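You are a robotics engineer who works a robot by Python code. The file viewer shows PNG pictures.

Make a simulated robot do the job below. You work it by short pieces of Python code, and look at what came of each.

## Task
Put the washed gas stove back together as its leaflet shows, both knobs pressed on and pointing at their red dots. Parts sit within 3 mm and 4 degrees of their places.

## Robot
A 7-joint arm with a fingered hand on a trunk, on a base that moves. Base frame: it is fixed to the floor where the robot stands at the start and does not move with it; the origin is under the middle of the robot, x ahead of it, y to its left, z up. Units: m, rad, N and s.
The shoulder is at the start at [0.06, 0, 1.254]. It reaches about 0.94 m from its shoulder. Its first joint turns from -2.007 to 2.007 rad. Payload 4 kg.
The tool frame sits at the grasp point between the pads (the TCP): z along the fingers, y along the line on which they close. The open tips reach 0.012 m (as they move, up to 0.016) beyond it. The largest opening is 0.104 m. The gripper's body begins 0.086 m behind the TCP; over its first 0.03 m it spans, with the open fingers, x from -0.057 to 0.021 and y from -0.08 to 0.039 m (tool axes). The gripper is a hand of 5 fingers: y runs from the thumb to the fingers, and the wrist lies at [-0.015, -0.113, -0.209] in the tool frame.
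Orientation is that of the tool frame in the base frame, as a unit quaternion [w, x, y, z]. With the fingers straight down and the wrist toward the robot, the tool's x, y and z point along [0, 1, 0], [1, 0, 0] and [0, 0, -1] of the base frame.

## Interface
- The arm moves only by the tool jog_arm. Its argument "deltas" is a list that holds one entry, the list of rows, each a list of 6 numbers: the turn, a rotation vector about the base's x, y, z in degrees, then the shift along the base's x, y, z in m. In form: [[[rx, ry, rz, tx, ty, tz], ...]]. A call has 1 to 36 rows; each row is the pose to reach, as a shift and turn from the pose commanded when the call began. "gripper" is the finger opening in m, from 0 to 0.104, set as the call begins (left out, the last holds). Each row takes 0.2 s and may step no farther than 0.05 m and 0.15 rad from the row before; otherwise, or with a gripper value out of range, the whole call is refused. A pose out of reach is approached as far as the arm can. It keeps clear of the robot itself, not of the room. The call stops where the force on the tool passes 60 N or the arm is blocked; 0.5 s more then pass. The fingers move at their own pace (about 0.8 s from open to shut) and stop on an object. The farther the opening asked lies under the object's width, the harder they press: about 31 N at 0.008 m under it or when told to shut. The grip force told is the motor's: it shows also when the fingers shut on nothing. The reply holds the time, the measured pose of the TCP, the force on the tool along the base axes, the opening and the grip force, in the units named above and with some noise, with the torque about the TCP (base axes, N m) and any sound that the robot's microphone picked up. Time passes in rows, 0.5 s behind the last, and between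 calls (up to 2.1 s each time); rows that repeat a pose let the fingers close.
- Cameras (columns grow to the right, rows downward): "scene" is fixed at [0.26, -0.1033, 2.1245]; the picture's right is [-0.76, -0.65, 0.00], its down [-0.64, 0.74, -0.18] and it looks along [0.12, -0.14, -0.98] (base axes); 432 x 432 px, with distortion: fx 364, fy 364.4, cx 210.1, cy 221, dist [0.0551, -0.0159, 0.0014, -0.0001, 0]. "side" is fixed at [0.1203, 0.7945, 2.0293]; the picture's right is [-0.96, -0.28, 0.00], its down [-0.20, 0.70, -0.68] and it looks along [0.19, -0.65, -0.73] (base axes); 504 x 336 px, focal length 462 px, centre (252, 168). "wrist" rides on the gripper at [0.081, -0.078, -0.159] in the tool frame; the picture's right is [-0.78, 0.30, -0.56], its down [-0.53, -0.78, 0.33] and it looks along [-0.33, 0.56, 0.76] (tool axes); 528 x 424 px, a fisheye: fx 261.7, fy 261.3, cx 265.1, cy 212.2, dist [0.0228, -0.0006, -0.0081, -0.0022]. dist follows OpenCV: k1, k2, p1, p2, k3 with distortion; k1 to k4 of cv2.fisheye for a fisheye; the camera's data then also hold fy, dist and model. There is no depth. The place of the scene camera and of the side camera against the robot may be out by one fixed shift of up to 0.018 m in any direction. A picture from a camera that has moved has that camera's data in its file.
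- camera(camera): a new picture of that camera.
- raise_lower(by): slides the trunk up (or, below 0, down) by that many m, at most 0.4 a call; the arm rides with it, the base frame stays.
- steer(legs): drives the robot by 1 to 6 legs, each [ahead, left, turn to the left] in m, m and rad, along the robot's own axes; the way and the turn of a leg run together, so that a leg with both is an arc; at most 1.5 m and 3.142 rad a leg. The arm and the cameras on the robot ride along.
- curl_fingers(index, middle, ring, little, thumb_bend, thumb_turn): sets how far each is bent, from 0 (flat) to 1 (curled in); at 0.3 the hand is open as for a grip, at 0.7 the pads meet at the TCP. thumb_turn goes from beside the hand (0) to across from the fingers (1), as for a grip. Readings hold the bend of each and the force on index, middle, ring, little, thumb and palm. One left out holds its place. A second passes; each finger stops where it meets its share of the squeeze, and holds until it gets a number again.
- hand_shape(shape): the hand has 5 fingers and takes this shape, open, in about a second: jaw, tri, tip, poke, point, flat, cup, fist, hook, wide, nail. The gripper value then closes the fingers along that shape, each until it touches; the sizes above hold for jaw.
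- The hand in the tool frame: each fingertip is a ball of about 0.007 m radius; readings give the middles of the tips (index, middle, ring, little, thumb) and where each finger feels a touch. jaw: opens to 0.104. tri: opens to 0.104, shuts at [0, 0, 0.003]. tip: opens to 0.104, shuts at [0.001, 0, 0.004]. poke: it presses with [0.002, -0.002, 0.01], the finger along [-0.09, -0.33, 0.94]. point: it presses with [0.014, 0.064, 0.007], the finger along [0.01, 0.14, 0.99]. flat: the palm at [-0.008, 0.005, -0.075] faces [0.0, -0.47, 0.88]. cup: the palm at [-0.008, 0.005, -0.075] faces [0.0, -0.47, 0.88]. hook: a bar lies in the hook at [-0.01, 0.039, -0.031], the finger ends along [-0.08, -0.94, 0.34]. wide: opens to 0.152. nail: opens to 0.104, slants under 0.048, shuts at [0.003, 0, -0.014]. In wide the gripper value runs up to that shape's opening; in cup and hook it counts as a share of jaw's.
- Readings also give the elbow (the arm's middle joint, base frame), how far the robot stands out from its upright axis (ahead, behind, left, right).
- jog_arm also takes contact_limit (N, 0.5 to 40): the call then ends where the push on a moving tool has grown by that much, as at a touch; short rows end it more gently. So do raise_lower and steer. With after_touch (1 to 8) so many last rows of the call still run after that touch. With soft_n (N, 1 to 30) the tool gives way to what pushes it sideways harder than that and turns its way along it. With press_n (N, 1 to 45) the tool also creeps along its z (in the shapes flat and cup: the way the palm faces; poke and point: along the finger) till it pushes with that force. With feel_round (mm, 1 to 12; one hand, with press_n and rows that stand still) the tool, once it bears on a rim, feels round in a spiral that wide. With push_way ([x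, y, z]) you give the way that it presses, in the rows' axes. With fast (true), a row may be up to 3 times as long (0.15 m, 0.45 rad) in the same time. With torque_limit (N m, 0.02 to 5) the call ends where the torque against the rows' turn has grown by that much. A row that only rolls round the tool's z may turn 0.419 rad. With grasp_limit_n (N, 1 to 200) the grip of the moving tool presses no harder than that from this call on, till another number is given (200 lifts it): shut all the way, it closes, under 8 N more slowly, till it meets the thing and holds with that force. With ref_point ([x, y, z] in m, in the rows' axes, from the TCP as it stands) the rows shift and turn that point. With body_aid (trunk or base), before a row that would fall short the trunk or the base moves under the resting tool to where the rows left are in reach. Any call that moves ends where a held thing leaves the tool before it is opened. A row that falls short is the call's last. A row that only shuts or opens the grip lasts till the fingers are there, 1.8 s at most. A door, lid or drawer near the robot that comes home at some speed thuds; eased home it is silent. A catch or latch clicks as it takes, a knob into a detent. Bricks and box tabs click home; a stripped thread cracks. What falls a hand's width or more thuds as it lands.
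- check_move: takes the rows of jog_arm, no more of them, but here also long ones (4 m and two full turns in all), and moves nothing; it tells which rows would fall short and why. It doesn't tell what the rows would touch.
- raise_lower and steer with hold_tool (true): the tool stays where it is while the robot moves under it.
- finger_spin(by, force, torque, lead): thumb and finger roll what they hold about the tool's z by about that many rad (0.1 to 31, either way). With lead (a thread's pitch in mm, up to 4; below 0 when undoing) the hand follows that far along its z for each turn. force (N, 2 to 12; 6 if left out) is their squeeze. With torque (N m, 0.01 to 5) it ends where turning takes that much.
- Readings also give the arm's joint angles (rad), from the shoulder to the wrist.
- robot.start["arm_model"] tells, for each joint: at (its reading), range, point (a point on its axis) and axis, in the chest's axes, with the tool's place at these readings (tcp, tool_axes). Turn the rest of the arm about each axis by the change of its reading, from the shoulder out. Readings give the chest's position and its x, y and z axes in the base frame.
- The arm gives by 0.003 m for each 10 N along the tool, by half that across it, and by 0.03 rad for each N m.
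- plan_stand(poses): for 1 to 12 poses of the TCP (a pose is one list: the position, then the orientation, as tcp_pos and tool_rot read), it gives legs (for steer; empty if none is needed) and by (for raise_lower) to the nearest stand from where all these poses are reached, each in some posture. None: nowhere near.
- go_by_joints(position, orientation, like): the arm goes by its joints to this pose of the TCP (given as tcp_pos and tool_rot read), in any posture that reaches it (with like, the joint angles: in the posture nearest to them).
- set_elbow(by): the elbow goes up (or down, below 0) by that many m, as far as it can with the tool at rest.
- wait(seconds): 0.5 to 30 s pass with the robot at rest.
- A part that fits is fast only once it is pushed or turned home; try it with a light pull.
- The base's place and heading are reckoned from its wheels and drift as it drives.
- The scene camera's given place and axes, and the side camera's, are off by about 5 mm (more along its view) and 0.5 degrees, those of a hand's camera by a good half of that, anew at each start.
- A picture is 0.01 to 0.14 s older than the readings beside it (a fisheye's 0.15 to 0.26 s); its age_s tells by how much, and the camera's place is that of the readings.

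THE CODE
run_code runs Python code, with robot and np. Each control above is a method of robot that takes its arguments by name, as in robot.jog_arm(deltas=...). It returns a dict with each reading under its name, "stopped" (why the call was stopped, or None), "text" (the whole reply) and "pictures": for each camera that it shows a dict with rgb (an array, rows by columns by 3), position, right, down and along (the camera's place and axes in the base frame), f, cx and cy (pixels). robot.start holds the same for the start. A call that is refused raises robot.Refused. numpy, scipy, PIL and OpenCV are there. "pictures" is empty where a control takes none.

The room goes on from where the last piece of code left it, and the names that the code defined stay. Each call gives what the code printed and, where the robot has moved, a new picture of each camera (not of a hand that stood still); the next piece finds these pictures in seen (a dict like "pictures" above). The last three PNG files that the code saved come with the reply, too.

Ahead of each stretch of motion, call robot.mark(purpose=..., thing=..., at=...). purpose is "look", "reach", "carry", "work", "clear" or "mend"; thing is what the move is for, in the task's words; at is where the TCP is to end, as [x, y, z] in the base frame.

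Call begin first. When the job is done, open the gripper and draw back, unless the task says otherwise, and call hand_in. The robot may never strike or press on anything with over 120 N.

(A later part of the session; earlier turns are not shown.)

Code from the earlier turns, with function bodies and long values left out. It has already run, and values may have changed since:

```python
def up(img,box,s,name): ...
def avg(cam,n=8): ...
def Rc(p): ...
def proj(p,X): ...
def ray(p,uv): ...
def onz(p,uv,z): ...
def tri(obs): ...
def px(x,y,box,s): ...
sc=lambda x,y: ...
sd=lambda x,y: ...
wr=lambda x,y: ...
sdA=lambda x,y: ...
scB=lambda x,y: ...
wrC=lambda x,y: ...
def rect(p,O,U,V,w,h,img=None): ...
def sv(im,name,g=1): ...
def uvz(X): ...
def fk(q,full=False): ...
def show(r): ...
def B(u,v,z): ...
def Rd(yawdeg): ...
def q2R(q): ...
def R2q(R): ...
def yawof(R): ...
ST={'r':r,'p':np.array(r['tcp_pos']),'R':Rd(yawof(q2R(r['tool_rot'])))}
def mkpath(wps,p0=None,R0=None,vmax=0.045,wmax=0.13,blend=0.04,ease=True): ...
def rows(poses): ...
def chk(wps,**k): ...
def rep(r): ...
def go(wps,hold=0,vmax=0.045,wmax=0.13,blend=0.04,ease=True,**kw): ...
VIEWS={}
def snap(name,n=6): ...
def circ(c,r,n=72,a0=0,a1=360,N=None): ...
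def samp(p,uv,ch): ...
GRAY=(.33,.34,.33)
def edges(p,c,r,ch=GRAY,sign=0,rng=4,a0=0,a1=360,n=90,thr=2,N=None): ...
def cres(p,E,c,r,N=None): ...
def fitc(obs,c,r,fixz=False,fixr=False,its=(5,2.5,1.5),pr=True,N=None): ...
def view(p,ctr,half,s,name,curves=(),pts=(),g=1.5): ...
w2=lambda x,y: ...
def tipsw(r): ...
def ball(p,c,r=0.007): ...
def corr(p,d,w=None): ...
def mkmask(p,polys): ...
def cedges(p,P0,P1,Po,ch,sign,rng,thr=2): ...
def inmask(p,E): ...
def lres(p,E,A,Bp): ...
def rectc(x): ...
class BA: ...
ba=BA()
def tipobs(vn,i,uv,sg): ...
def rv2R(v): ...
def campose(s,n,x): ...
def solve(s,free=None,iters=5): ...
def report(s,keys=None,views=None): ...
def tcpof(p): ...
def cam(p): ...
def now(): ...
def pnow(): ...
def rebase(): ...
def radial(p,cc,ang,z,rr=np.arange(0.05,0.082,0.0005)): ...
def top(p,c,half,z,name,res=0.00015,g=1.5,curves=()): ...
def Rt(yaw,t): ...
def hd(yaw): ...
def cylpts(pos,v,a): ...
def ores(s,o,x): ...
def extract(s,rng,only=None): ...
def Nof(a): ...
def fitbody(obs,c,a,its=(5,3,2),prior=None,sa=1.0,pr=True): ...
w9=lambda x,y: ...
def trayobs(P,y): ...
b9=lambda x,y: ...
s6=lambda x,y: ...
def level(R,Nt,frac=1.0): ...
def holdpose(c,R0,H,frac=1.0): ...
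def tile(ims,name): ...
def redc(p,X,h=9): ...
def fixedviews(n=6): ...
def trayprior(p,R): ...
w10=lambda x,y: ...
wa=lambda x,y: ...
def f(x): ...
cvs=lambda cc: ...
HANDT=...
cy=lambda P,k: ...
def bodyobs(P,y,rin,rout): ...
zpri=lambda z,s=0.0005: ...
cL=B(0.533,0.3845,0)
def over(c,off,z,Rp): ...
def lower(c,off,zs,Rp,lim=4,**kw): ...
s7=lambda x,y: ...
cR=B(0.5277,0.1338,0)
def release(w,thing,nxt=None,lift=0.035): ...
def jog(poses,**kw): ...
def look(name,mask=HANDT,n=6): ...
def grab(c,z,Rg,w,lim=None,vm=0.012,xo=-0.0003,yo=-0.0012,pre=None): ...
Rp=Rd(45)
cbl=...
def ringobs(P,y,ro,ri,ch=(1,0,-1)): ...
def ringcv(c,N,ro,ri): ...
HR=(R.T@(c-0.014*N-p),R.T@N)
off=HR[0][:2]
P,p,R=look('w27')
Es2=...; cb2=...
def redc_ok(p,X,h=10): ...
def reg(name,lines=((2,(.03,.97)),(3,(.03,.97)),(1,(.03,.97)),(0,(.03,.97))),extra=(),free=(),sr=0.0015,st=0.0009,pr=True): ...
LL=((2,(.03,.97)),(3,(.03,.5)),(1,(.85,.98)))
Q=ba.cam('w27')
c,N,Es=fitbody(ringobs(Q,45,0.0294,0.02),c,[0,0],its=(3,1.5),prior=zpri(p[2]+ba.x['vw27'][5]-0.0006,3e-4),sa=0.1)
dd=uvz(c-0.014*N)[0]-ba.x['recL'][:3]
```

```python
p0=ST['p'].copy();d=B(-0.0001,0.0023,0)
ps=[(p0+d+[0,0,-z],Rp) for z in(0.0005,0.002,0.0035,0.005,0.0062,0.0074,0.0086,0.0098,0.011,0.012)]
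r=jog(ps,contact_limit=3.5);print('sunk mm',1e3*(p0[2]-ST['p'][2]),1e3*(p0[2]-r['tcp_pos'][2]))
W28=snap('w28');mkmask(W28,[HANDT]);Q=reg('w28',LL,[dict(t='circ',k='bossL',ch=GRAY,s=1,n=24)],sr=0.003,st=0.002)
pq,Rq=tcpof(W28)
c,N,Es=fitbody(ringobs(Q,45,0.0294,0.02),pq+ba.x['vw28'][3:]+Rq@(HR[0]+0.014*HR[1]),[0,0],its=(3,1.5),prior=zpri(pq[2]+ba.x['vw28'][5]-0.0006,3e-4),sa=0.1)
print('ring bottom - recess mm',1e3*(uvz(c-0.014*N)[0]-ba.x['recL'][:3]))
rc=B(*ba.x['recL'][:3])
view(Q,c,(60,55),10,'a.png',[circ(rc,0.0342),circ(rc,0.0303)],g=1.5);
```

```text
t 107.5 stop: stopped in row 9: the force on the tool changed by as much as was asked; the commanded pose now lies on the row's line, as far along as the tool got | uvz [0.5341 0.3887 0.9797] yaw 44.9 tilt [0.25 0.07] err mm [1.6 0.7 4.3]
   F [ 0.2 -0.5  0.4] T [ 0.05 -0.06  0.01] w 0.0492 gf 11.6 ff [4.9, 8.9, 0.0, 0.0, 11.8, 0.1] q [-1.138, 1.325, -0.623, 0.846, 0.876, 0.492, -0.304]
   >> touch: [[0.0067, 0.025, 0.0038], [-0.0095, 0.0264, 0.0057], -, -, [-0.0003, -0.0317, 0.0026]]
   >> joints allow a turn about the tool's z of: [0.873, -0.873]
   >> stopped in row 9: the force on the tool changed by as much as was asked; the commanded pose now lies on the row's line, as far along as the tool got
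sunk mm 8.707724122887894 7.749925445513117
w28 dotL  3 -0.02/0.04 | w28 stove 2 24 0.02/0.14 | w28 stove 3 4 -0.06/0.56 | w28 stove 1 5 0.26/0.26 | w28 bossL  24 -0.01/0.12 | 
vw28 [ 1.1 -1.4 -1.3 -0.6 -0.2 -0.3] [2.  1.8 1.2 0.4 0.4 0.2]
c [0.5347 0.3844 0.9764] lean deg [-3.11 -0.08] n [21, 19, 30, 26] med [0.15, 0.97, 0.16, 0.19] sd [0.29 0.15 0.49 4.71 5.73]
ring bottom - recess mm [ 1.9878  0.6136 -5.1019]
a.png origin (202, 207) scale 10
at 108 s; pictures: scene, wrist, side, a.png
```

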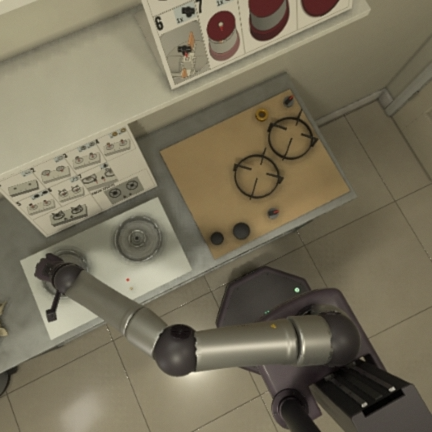

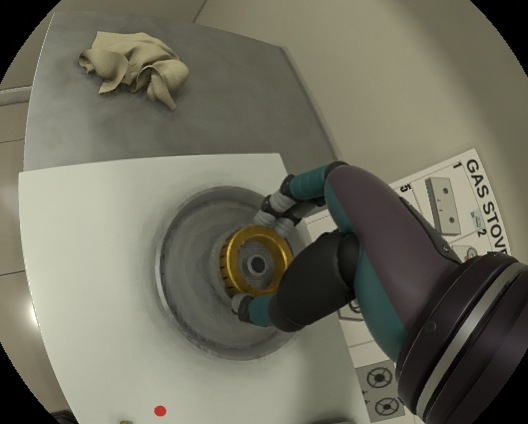

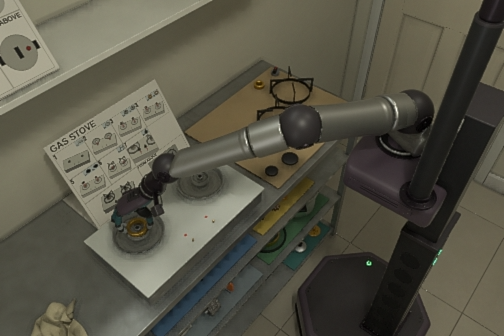

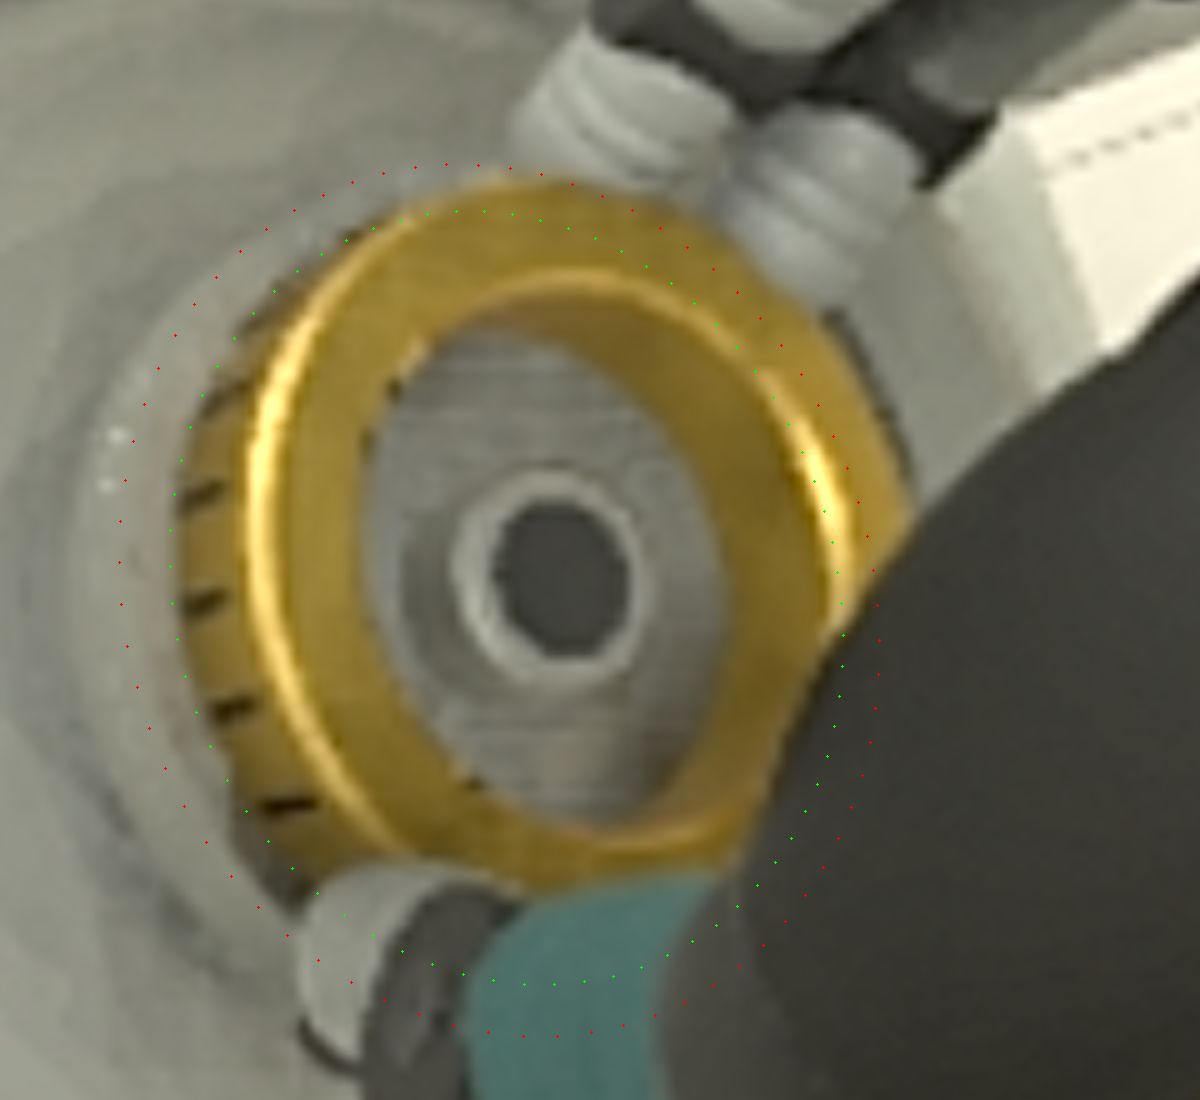

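```python
r=release(0.072,'large brass ring')
rS=B(0.752,-0.455,0);Rg=Rd(-42)
robot.mark(purpose='reach',thing='small brass ring',at=(rS+[0,0,0.873]).tolist())
wps=[(B(0.55,0.30,1.03),Rd(38)),(B(0.745,-0.42,0.995),Rg),(rS+[0,0,0.902],Rg)]
chk(wps+[(rS+[0,0,0.873],Rg)])
r=go(wps,blend=0.05,gripper=0.062,hold=3);print(r['fingertips'])
P,p,R=look('w29')
c,N,Es=fitbody(ringobs(P,-42,0.0224,0.013),rS+[0,0,0.8725],[0,0],its=(4,3,1.5),prior=zpri(0.8725,2e-4),sa=1e-4)
view(P,np.array([250,290]),(130,110),5,'a.png',ringcv(c,N,0.0224,0.013),g=1.6);
S1,D1=fixedviews(4)
view(D1,cL+[0,0,.96],34,14,'b.png',[circ(rc+[0,0,.0095],0.0294)],g=1.4);
```

```text
t 109.5 stop: None | uvz [0.5337 0.3879 1.014 ] yaw 44.9 tilt [ 0.11 -0.02] err mm [ 0.2 -0.3  0.3]
   F [ 0.1 -0.5  0.5] T [-0.01 -0.04  0.02] w 0.0729 gf 0.1 ff [0.1, 0.0, 0.0, 0.0, 0.0, 0.0] q [-1.147, 1.265, -0.639, 0.866, 0.85, 0.538, -0.288]
   >> joints allow a turn about the tool's z of: [1.047, -0.873]
every row is in reach
fingertips at the last pose, as now bent (base frame): [[0.548, -0.743, 0.869], [0.532, -0.752, 0.869], [0.496, -0.713, 0.93], [0.485, -0.716, 0.936], [0.502, -0.668, 0.871]]
t 115.1 stop: None | uvz [ 0.7534 -0.456   0.9044] yaw -41.8 tilt [-0.39  0.15] err mm [ 1.4 -1.   2.4]
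   F [ 0.7  0.2 -0.9] T [-0.01 -0.02 -0.02] w 0.0621 gf 0.0 ff [0.0, 0.0, 0.0, 0.0, 0.2, 0.0] q [-0.031, 1.56, -0.96, 0.819, 1.065, 0.506, 0.077]
   >> mean force: [0.09, -0.34, -0.16]
   >> joints allow a turn about the tool's z of: [0.698, -1.222]
[[0.0085, 0.0369, 0.0046], [-0.009, 0.0378, 0.0038], [-0.0247, -0.0063, -0.0552], [-0.0359, -0.008, -0.0611], [0.0012, -0.039, 0.0029]]
view w29 cmd-meas mm [-1.1  2.5 -2.7]
c [ 0.7528 -0.456   0.8746] lean deg [-0.  0.] n [25, 26, 30, 26] med [0.06, 0.46, 0.52, 0.35] sd [0.1  0.25 0.43 0.1  0.1 ]
a.png origin (120, 180) scale 5
b.png origin (103, 196) scale 14
at 115 s; pictures: scene, wrist, side, a.png, b.png
```

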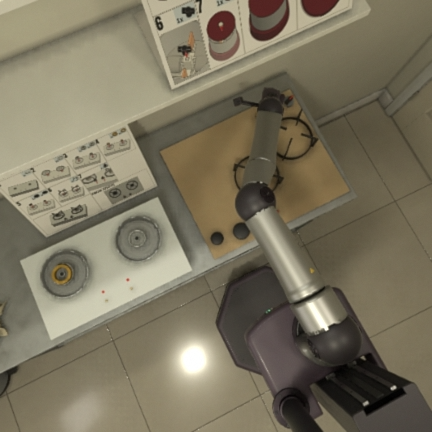

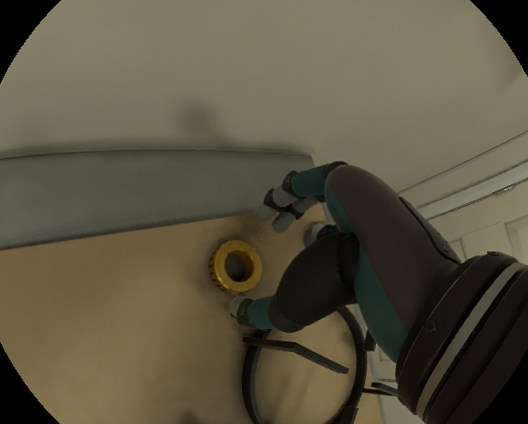

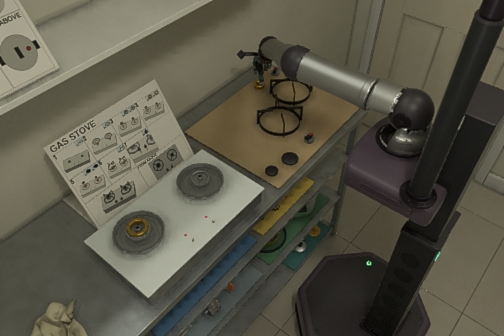

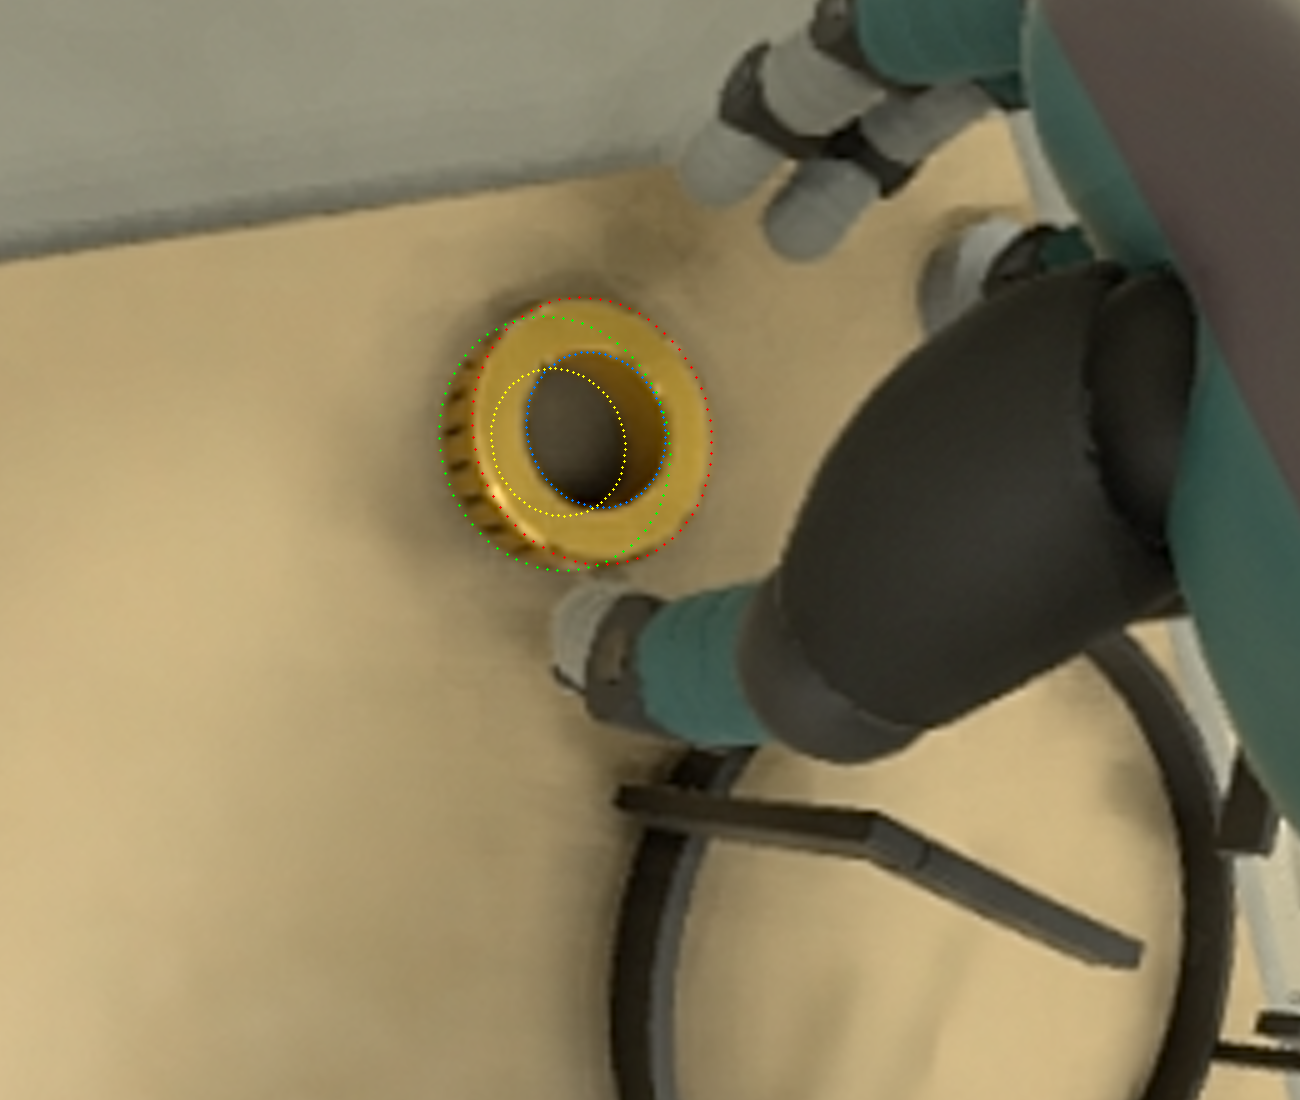

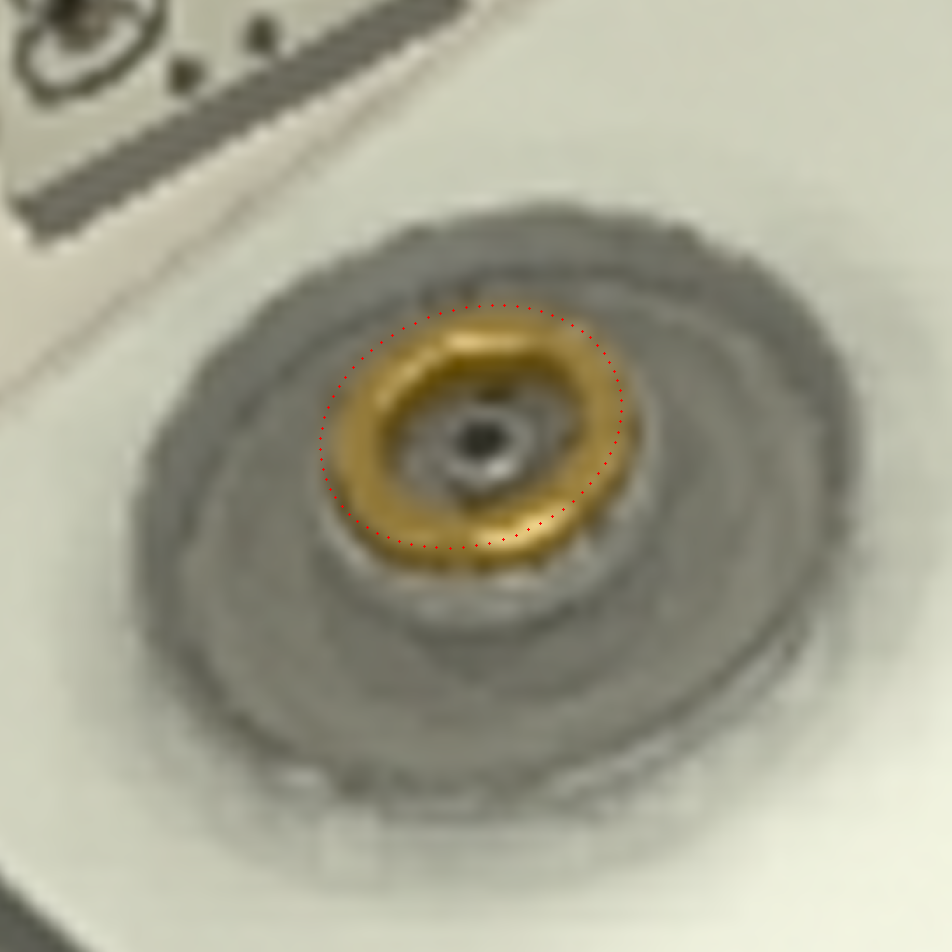

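```python
post=onz(P,px(875,830,(120,180),5),0.924)[0];print('post in tool at grip',Rg.T@(post-B(0.7535,-0.4568,0.8735)))
rS=B(0.7535,-0.4568,0)
r=grab(rS,0.8732,Rg,0.028,lim=12,pre=0.013,yo=-0.0012,vm=0.009)
assert min(r['finger forces'][i] for i in(0,1,4))>2.5
zg=(r['tcp_pos'][2]+now()[0][2]+ST['p'][2])/3;print(zg)
Rp=Rd(15)
robot.mark(purpose='carry',thing='small brass ring',at=(cR+[0,0,0.979]).tolist())
lk=cR-Rp[:,0]*0.05-Rp[:,1]*0.005+[0,0,0.995]
wps=[(ST['p']+[0,0,0.11],None),(B(0.64,-0.14,1.015),Rd(-10)),(lk,Rp)]
chk(wps+[(cR+[0,0,0.99],Rp),(cR+[0,0,0.975],Rp)])
r=go(wps,blend=0.04,hold=4);print(r['fingertips'])
P,p,R=look('w30')
ba.par('bossR',[.5277,.1342,.9718,.0061],[.01,.01,.001,.0002]);ba.par('recR',[.5277,.1342,.9675,.0232],[.01,.01,.001,.0003])
ba.extra.append((lambda x,c:(x['bossR'][:3]-x['recR'][:3]-[0,0,.0042])/np.array([1e-4,1e-4,4e-4]),['bossR','recR']))
LR=((1,(.3,.97)),(0,(.05,.9)),(3,(.5,.97)))
Q=reg('w30',LR,[dict(t='circ',k='bossR',ch=GRAY,s=1,n=24),dict(t='circ',k='recR',ch=GRAY,s=1,a=(-30,240))],['bossR','recR'])
dv=ba.x['vw30'][3:]
c,N,Es=fitbody(ringobs(Q,15,0.0224,0.013),p+dv+R@np.array([-0.001,-0.0012,zg-0.8725]),[0,0],its=(5,3,1.5),prior=zpri(p[2]+dv[2]-(zg-0.8725),3e-4),sa=0.1)
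dd=uvz(c-0.014*N)[0]-ba.x['recR'][:3];print('ring bottom - recess mm',1e3*dd)
view(Q,np.array([225,250]),(80,60),8,'a.png',[circ(B(*ba.x['recR'][:3]),ba.x['recR'][3])]+ringcv(c,N,0.0224,0.013),g=1.5);
view(Q,cL+[0,0,.96],(60,46),10,'b.png',[circ(rc+[0,0,.009],0.0294),circ(rc,0.0342)],g=1.6);
```

```text
post in tool at grip [-0.037  -0.0532 -0.0505]
t 116.5 stop: None | uvz [ 0.7554 -0.4554  0.8714] yaw -42.3 tilt [-0.03 -0.16] err mm [ 0.8  2.  -1.8]
   F [ 0.2 -0.4  0.1] T [-0.03 -0.01  0.  ] w 0.0621 gf 0.0 ff [0.0, 0.1, 0.0, 0.0, 0.0, 0.0] q [-0.014, 1.632, -0.965, 0.756, 1.052, 0.476, 0.14]
   >> joints allow a turn about the tool's z of: [0.698, -1.222]
t 118.4 stop: None | uvz [ 0.7553 -0.4557  0.8713] yaw -42.3 tilt [-0.03 -0.16] err mm [ 0.7  1.7 -1.9]
   F [-0.4 -0.7  0.1] T [0.02 0.01 0.03] w 0.0384 gf 12.0 ff [5.1, 5.3, 0.0, 0.0, 10.3, 0.1] q [-0.014, 1.632, -0.965, 0.756, 1.052, 0.475, 0.14]
   >> mean force: [-0.07, 0.12, -0.04]
   >> touch: [[0.0058, 0.0197, 0.0039], [-0.0065, 0.0205, 0.0029], -, -, [0.0009, -0.0231, 0.0029]]
   >> joints allow a turn about the tool's z of: [0.698, -1.222]
[[0.0092, 0.0235, 0.0039], [-0.0088, 0.0251, 0.0035], [-0.0254, -0.006, -0.0638], [-0.0363, -0.007, -0.0698], [-0.0003, -0.0281, 0.0036]]
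0.8722103296910276
every row is in reach
fingertips at the last pose, as now bent (base frame): [[0.564, -0.07, 0.969], [0.563, -0.088, 0.97], [0.53, -0.099, 1.037], [0.527, -0.11, 1.043], [0.511, -0.072, 0.97]]
t 123.6 stop: None | uvz [0.5362 0.0873 0.9941] yaw 14.5 tilt [-0.2  -0.15] err mm [ 0.4  3.1 -0.9]
   F [ 0.7 -0.7 -1.2] T [ 0.02 -0.04 -0.01] w 0.0361 gf 12.2 ff [5.3, 5.4, 0.0, 0.1, 10.4, 0.0] q [-0.756, 0.81, -0.222, 1.777, 1.094, -0.079, -0.724]
   >> mean force: [-0.17, 0.08, -1.12]
   >> touch: [[0.0071, 0.0197, 0.0043], [-0.0074, 0.0197, 0.0043], -, -, [0.0007, -0.023, 0.0032]]
   >> joints allow a turn about the tool's z of: [0.0, -3.491]
[[0.0092, 0.0235, 0.0039], [-0.0086, 0.0247, 0.0042], [-0.025, -0.0033, -0.0644], [-0.0376, -0.0056, -0.0699], [-0.0005, -0.0279, 0.0032]]
view w30 cmd-meas mm [ 0.3 -3.2 -0.5]
w30 dotR  3 -0.28/0.74 | w30 stove 1 22 -0.09/0.29 | w30 stove 0 9 -0.04/0.08 | w30 stove 3 8 -0.20/0.20 | w30 bossR  24 0.03/0.16 | w30 recR  40 -0.05/0.19 | 
vw30 [-1.3  1.5  0.6 -1.5 -0.8 -0.1] [1.3 1.3 1.3 0.4 0.4 0.3]
bossR [527.2 133.4 972.2   6.1] [0.4 0.3 0.7 0.1]
recR [527.1 133.5 967.6  23.4] [0.4 0.3 0.7 0.1]
c [0.5337 0.0844 0.9965] lean deg [-1.01  0.14] n [25, 21, 30, 26] med [0.12, 0.13, 0.12, 0.14] sd [0.16 0.18 0.37 4.69 5.43]
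ring bottom - recess mm [  6.8156 -49.1328  14.9163]
a.png origin (145, 190) scale 8
b.png origin (-19, 1) scale 10
at 124 s; pictures: scene, wrist, side, a.png, b.png
```

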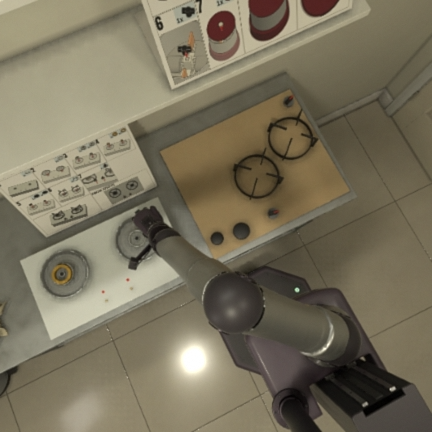

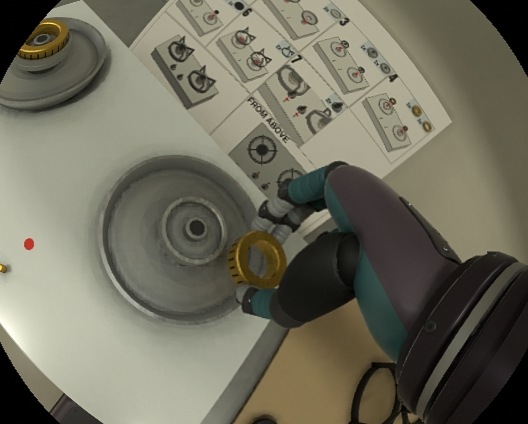

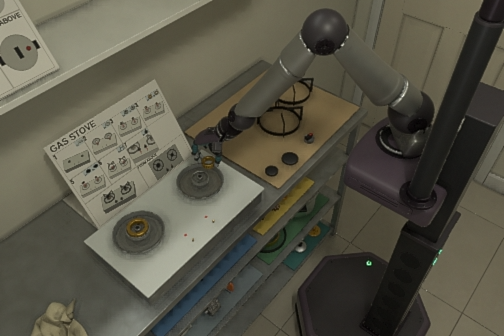

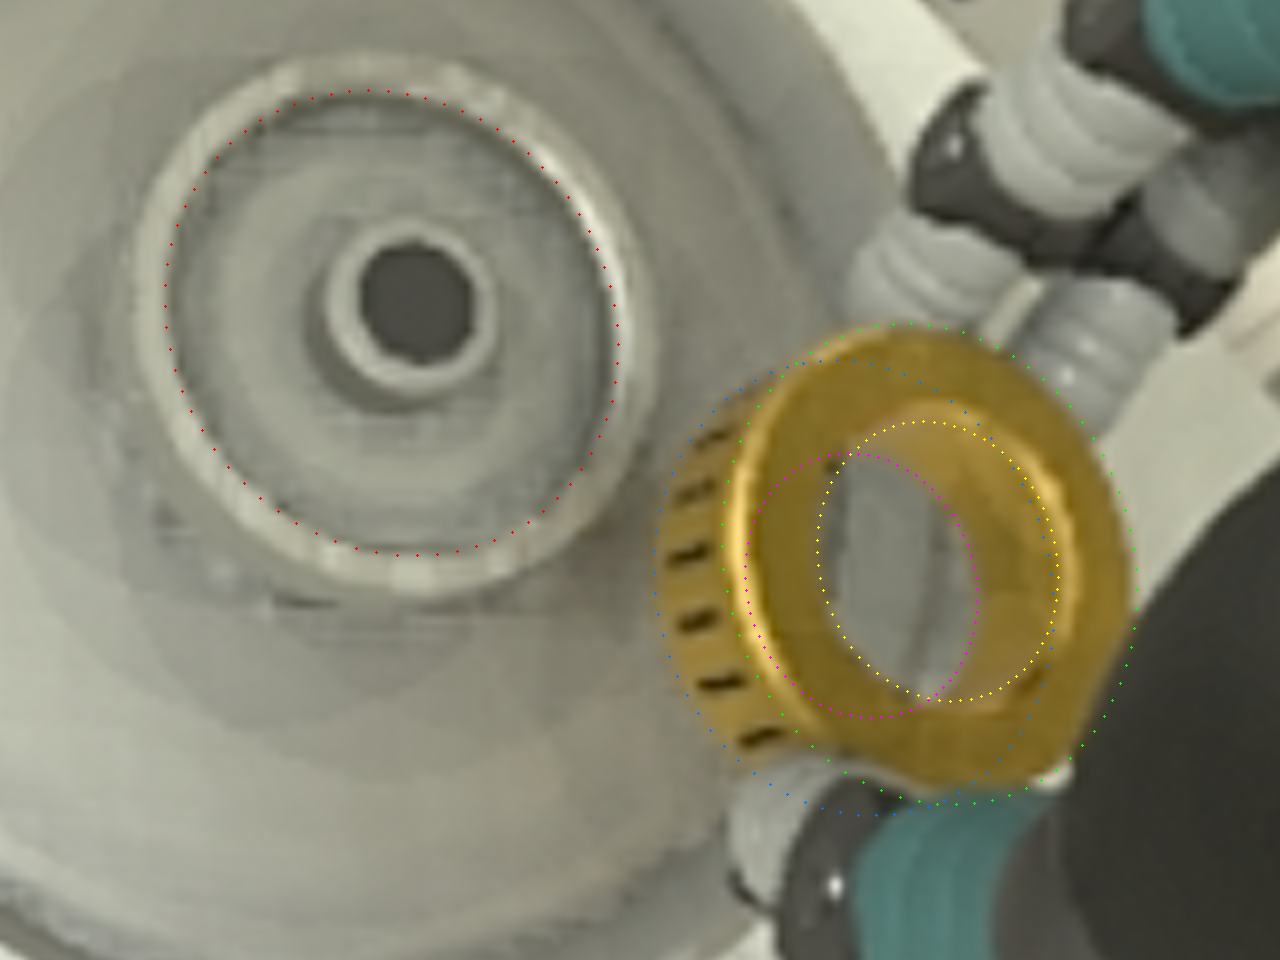

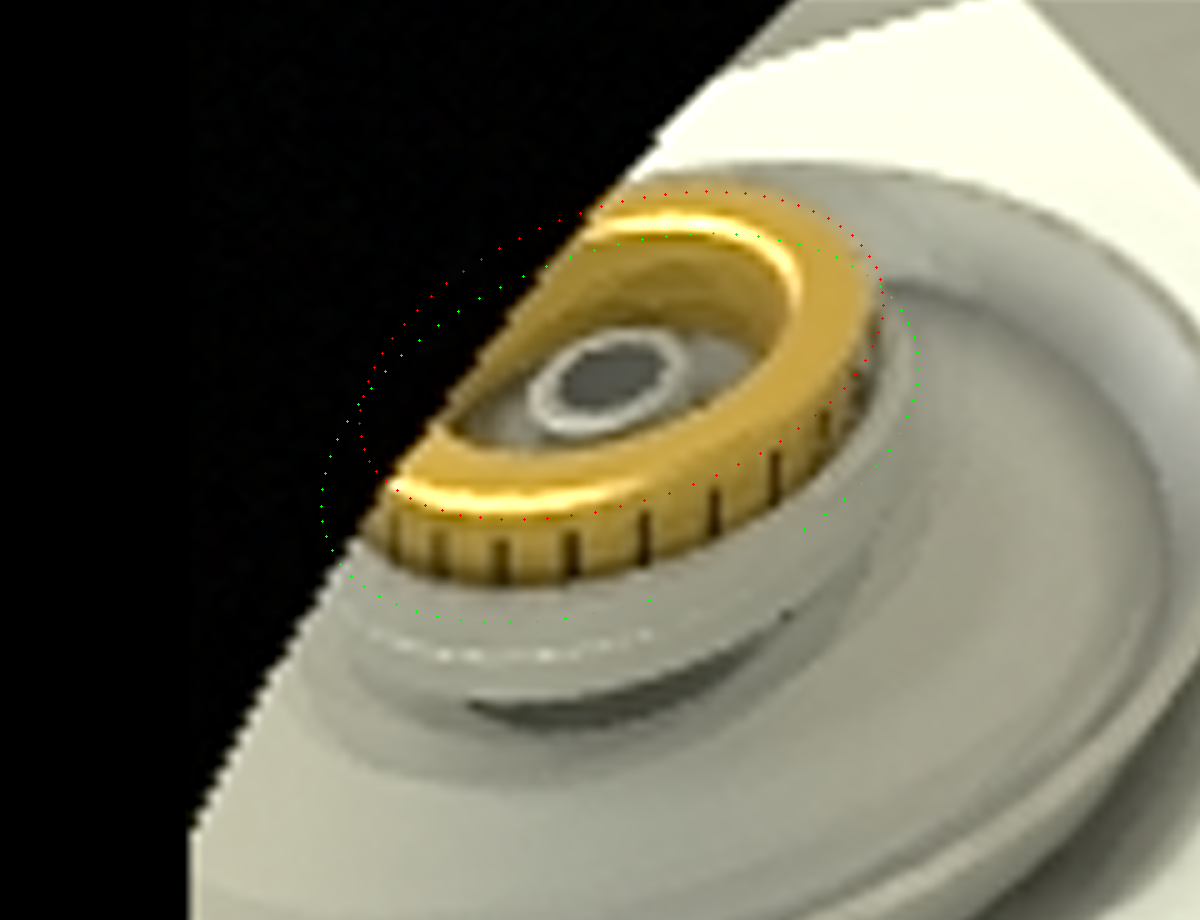

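```python
HR=(R.T@(c-dv-p),R.T@N)
tg=ST['p']-B(*dd)+[0,0,0.0035]
r=go([(tg+[0,0,0.009],ST['R']),(tg,ST['R'])],vmax=0.02,blend=0.008,hold=3)
P,p,R=look('w31')
Q=reg('w31',LR,[dict(t='circ',k='bossR',ch=GRAY,s=1,n=24,a=(-120,60)),dict(t='circ',k='recR',ch=GRAY,s=1,a=(70,200))]);dv=ba.x['vw31'][3:]
c,N,Es=fitbody(ringobs(Q,15,0.0224,0.013),p+dv+R@HR[0],[0,0],its=(3,1.5),prior=zpri((p+dv+R@HR[0])[2],3e-4),sa=0.1)
dd=uvz(c-0.014*N)[0]-ba.x['recR'][:3];print('ring bottom - recess mm',1e3*dd)
rcR=B(*ba.x['recR'][:3])
view(Q,c,(50,45),11,'a.png',[circ(rcR,0.0272),circ(rcR,0.0233),circ(B(*ba.x['bossR'][:3]),0.0061),circ(c-0.0138*N,0.0224,N=N)],g=1.5);
```

```text
t 125.4 stop: None | uvz [0.5297 0.1362 0.9832] yaw 14.6 tilt [ 0.15 -0.2 ] err mm [ 1.  -0.3 -0.8]
   F [-0.3  0.3 -0.5] T [-0.   -0.02 -0.02] w 0.0363 gf 11.5 ff [5.3, 5.6, 0.0, 0.1, 10.6, 0.0] q [-1.061, 0.937, -0.511, 1.686, 1.234, 0.059, -0.62]
   >> mean force: [0.16, 0.28, -0.74]
   >> touch: [[0.007, 0.0197, 0.004], [-0.0085, 0.0203, 0.0032], -, -, [0.0012, -0.0232, 0.003]]
   >> joints allow a turn about the tool's z of: [0.0, 0.0]
view w31 cmd-meas mm [-0.6 -0.   0.7]
w31 dotR  3 -0.01/0.16 | w31 stove 1 23 -0.10/0.16 | w31 stove 0 11 -0.22/0.22 | w31 bossR  24 -0.10/0.14 | w31 recR  39 -0.16/0.24 | 
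vw31 [-1.1 -0.3 -1.5 -1.9 -0.2 -0.2] [1.2 1.1 1.1 0.3 0.3 0.3]
c [0.5267 0.1343 0.9844] lean deg [-1.74  1.95] n [25, 21, 30, 26] med [0.11, 0.13, 0.12, 0.12] sd [0.11 0.13 0.25 4.05 5.14]
ring bottom - recess mm [0.0412 0.3262 2.8027]
a.png origin (212, 214) scale 11
at 125 s; pictures: scene, wrist, side, a.png
```

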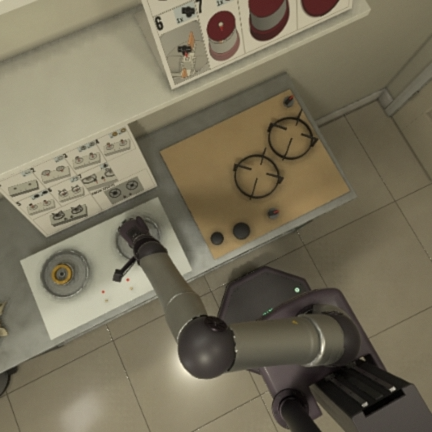

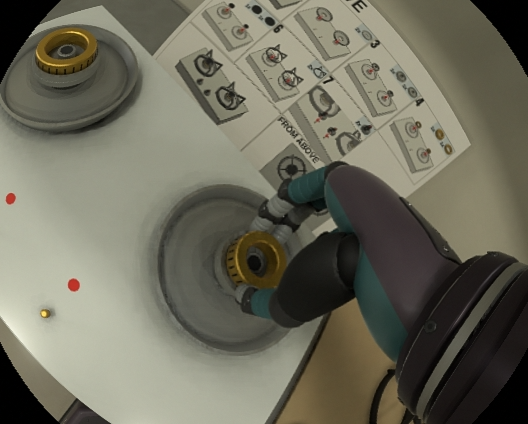

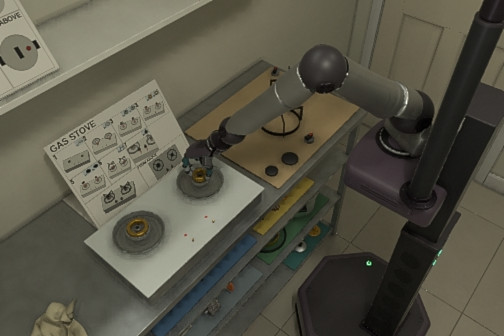

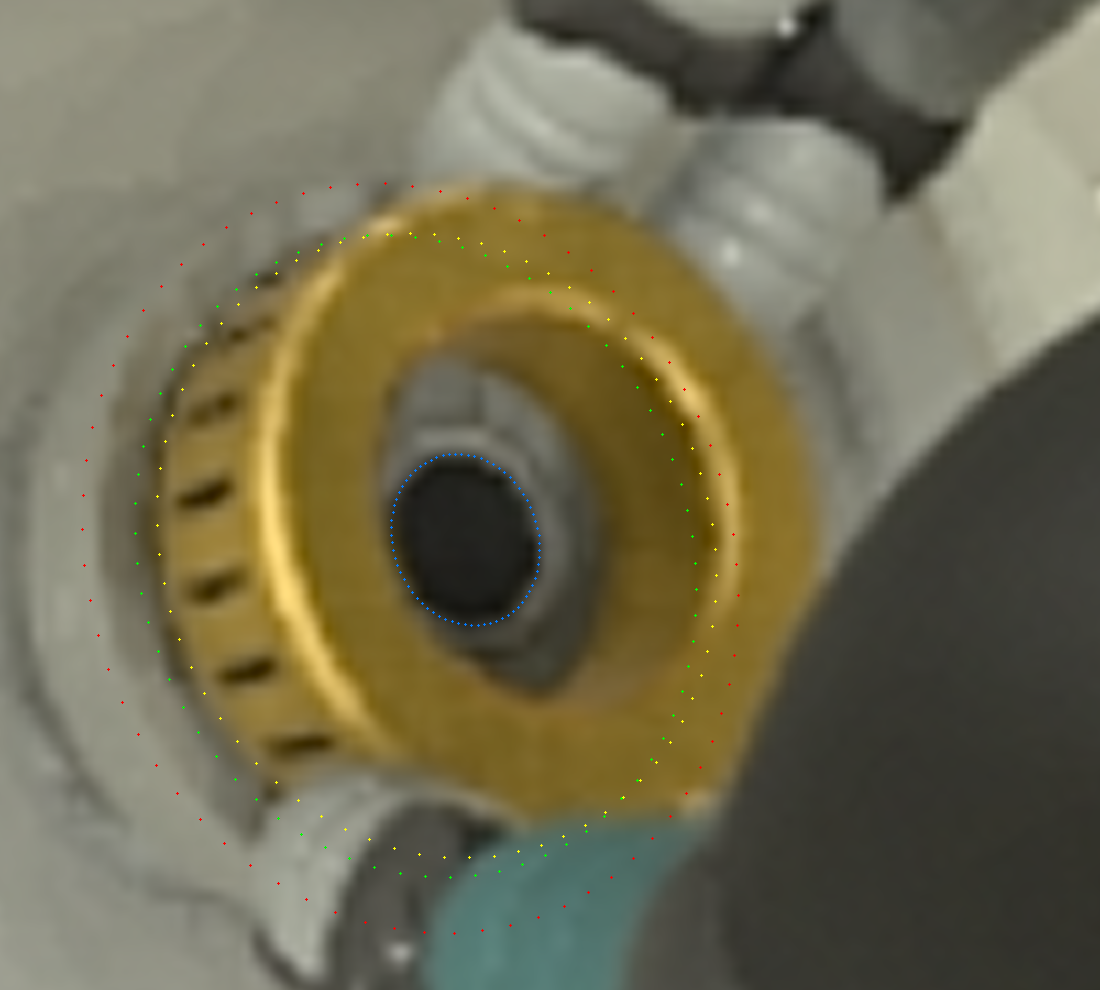

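```python
def sink(d,zs,lim=3.5):
    p0,R0=ST['p'].copy(),ST['R'].copy()
    r=jog([(p0+d+[0,0,-z],R0) for z in zs],contact_limit=lim);print('sunk mm',1e3*(p0[2]-ST['p'][2]),1e3*(p0[2]-r['tcp_pos'][2]));return r
r=sink(B(0,-0.0003,0),(0.0015,0.003,0.0043,0.0055,0.0067,0.008,0.009,0.010))
W=snap('w32');mkmask(W,[HANDT]);Q=reg('w32',LR,[dict(t='circ',k='bossR',ch=GRAY,s=1,n=24)],sr=0.003,st=0.002)
pq,Rq=tcpof(W);c0=pq+ba.x['vw32'][3:]+Rq@HR[0]
c,N,Es=fitbody(ringobs(Q,15,0.0224,0.013),c0,[0,0],its=(3,1.5),prior=zpri(c0[2],3e-4),sa=0.1)
print('ring bottom - recess mm',1e3*(uvz(c-0.014*N)[0]-ba.x['recR'][:3]))
view(Q,c,(50,45),9,'a.png',[circ(rcR,0.0272),circ(rcR,0.0233)],g=1.5);
```

```text
t 126.8 stop: stopped in row 5: the force on the tool changed by as much as was asked; the commanded pose now lies on the row's line, as far along as the tool got | uvz [0.5305 0.1351 0.9798] yaw 14.6 tilt [ 0.15 -0.2 ] err mm [ 1.3 -1.1  6.4]
   F [ 0.3  0.7 -0.3] T [ 0.04 -0.    0.01] w 0.0364 gf 11.9 ff [6.3, 5.6, 0.1, 0.0, 10.9, 0.0] q [-1.035, 0.935, -0.476, 1.684, 1.23, 0.037, -0.634]
   >> touch: [[0.0067, 0.0194, 0.0042], [-0.0076, 0.0188, 0.0025], -, -, [0.0011, -0.0236, 0.003]]
   >> joints allow a turn about the tool's z of: [0.0, 0.0]
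   >> stopped in row 5: the force on the tool changed by as much as was asked; the commanded pose now lies on the row's line, as far along as the tool got
sunk mm 2.2695432721651088 3.582670454205461
w32 dotR  3 -0.07/0.94 | w32 stove 1 21 0.10/0.21 | w32 stove 0 11 0.24/0.24 | w32 stove 3 9 -0.19/0.19 | w32 bossR  24 -0.08/0.17 | 
vw32 [ 0.9  0.5  1.7 -1.6 -1.7 -0.4] [1.9 2.  2.  0.5 0.5 0.3]
c [0.5263 0.1336 0.982 ] lean deg [-1.91  0.99] n [25, 21, 30, 26] med [0.03, 0.19, 0.13, 0.16] sd [0.12 0.14 0.27 4.43 5.16]
ring bottom - recess mm [-0.3543 -0.082   0.437 ]
a.png origin (212, 215) scale 9
at 127 s; pictures: scene, wrist, side, a.png
```

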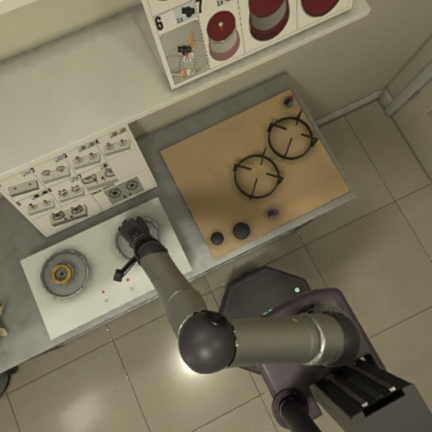

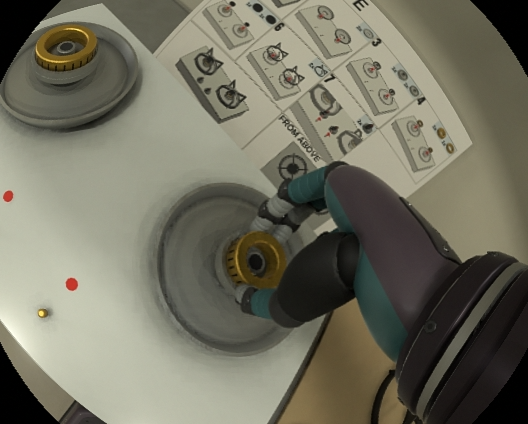

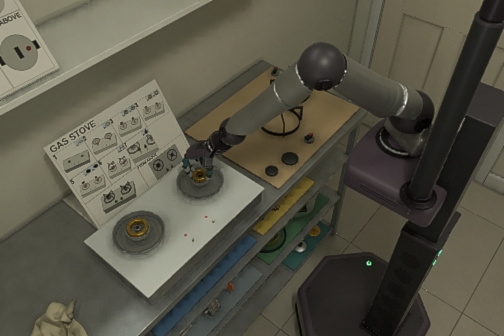

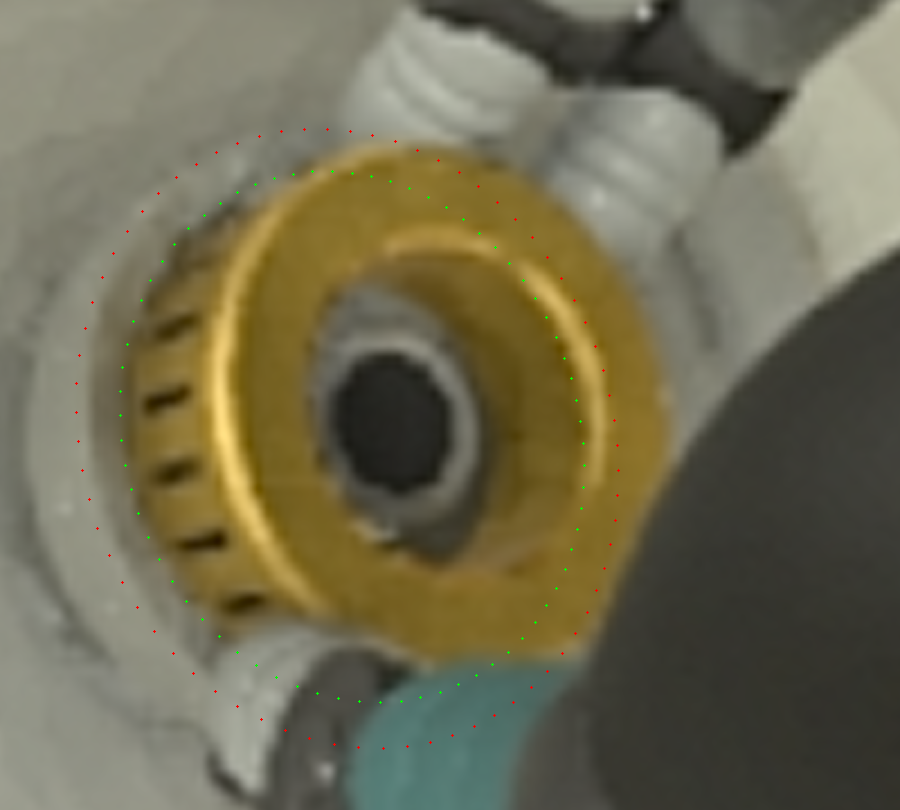

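```python
r=sink(B(0.0002,0,0),(0.001,0.002,0.0028,0.0035,0.0035),lim=7)
W=snap('w33');mkmask(W,[HANDT]);Q=reg('w33',LR,[dict(t='circ',k='bossR',ch=GRAY,s=1,n=24)],sr=0.003,st=0.002)
pq,Rq=tcpof(W);c0=pq+ba.x['vw33'][3:]+Rq@HR[0]
c,N,Es=fitbody(ringobs(Q,15,0.0224,0.013),c0,[0,0],its=(3,1.5),prior=zpri(c0[2],3e-4),sa=0.1)
print('ring bottom - recess mm',1e3*(uvz(c-0.014*N)[0]-ba.x['recR'][:3]))
view(Q,c,(50,45),9,'a.png',[circ(rcR,0.0272),circ(rcR,0.0233)],g=1.5);
```

```text
t 128.2 stop: None | uvz [0.5307 0.1355 0.9794] yaw 14.6 tilt [0.51 0.  ] err mm [ 2.2 -1.1  1.8]
   F [-0.1  0.3  4.7] T [ 0.08 -0.12 -0.01] w 0.0369 gf 11.6 ff [11.5, 5.6, 0.0, 0.0, 11.7, 0.0] q [-1.019, 0.934, -0.454, 1.682, 1.227, 0.017, -0.641]
   >> touch: [[0.0072, 0.0219, 0.0071], [-0.0082, 0.019, 0.0029], -, -, [0.0003, -0.0232, 0.003]]
   >> joints allow a turn about the tool's z of: [0.0, 0.0]
sunk mm 3.4999999999999476 1.7131271820403082
w33 dotR  3 -0.02/0.72 | w33 stove 1 21 -0.07/0.23 | w33 stove 0 11 0.06/0.06 | w33 stove 3 7 -0.07/0.17 | w33 bossR  24 -0.04/0.13 | 
vw33 [ 0.5 -0.9  1.1 -1.7 -1.  -1.3] [1.9 2.  2.1 0.5 0.5 0.3]
c [0.5264 0.1329 0.9808] lean deg [-2.12  0.16] n [25, 21, 30, 26] med [0.14, 0.38, 0.06, 0.14] sd [0.12 0.14 0.25 4.17 5.24]
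ring bottom - recess mm [-0.1612 -0.558  -0.7895]
a.png origin (212, 215) scale 9
at 128 s; pictures: scene, wrist, side, a.png
```

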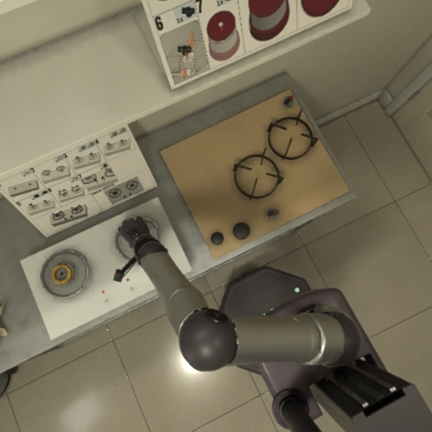

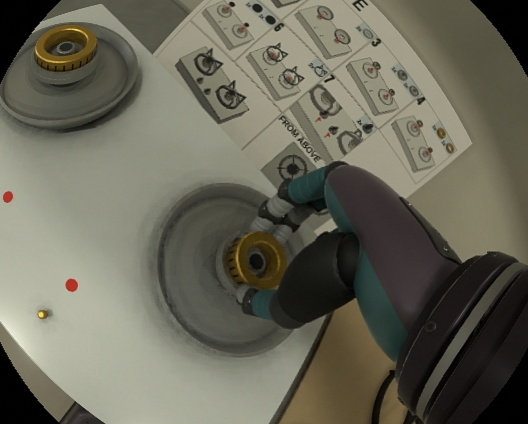

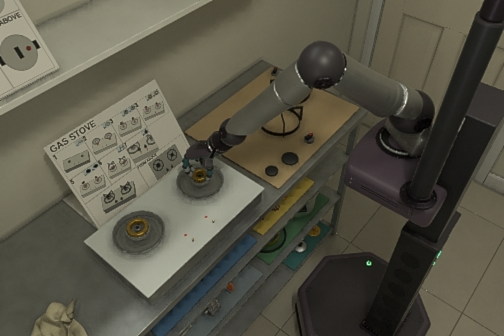

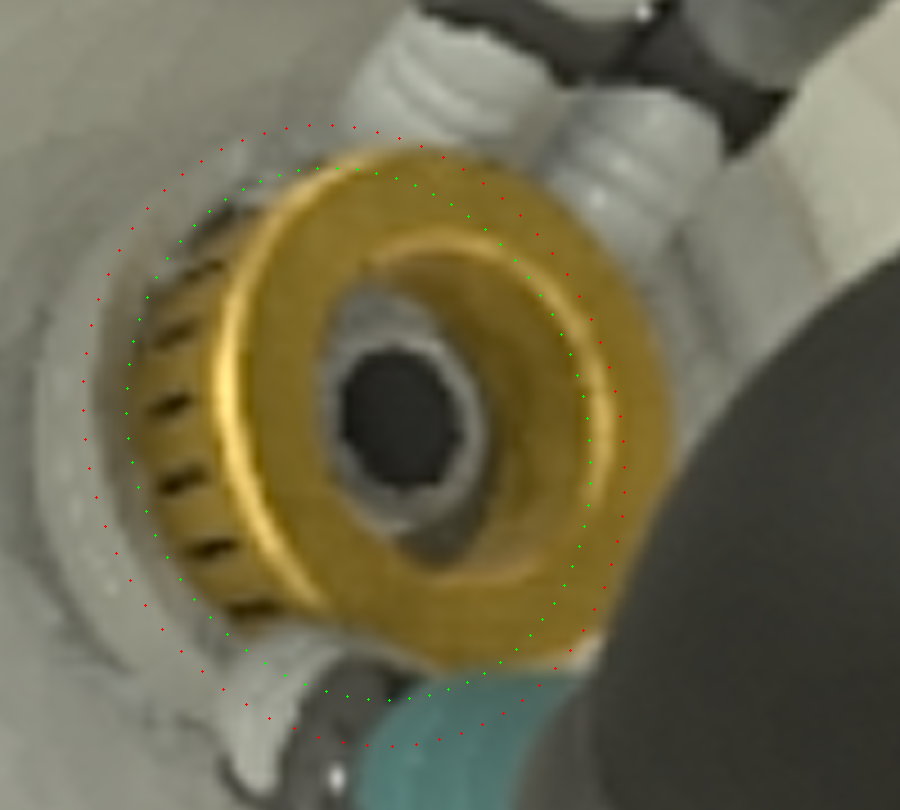

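```python
p0,R0=ST['p'].copy(),ST['R'].copy()
robot.mark(purpose='clear',thing='small brass ring',at=(p0+[0,0,0.04]).tolist())
r=jog([(p0+[0,0,0.0012],R0),(p0+[0,0,0.002],R0),(p0+[0,0,0.016],R0),(p0+[0,0,0.038],R0)],gripper=0.06)
kL=B(0.4068,-0.1862,0);Rg=Rd(12)
wps=[(B(0.50,0.04,1.02),Rd(14)),(B(0.42,-0.16,0.97),Rg),(kL+[0,0,0.896],Rg)]
chk(wps+[(kL+[0,0,0.872],Rg)])
S1,D1=fixedviews(4)
W=snap('w34');mkmask(W,[HANDT]);Q=cam(W)
tile([view(D1,cR+[0,0,.96],26,12,None,[circ(rcR+[0,0,.009],0.0224)],g=1.4),view(Q,rcR,52,6,None,g=1.5)],'a.png')
```

```text
t 129.6 stop: None | uvz [0.528  0.1367 1.0147] yaw 14.6 tilt [ 0.   -0.26] err mm [-0.6  0.  -0.9]
   F [-0.3 -0.1  0. ] T [-0.02  0.    0.  ] w 0.0601 gf 0.0 ff [0.0, 0.0, 0.1, 0.0, 0.0, 0.0] q [-1.175, 0.92, -0.677, 1.698, 1.185, 0.176, -0.517]
   >> joints allow a turn about the tool's z of: [2.618, 0.0]
every row is in reach
fingertips at the last pose, as now bent (base frame): [[0.342, -0.326, 0.866], [0.339, -0.344, 0.866], [0.293, -0.352, 0.926], [0.29, -0.363, 0.933], [0.267, -0.322, 0.867]]
at 130 s; pictures: scene, wrist, side, a.png
```

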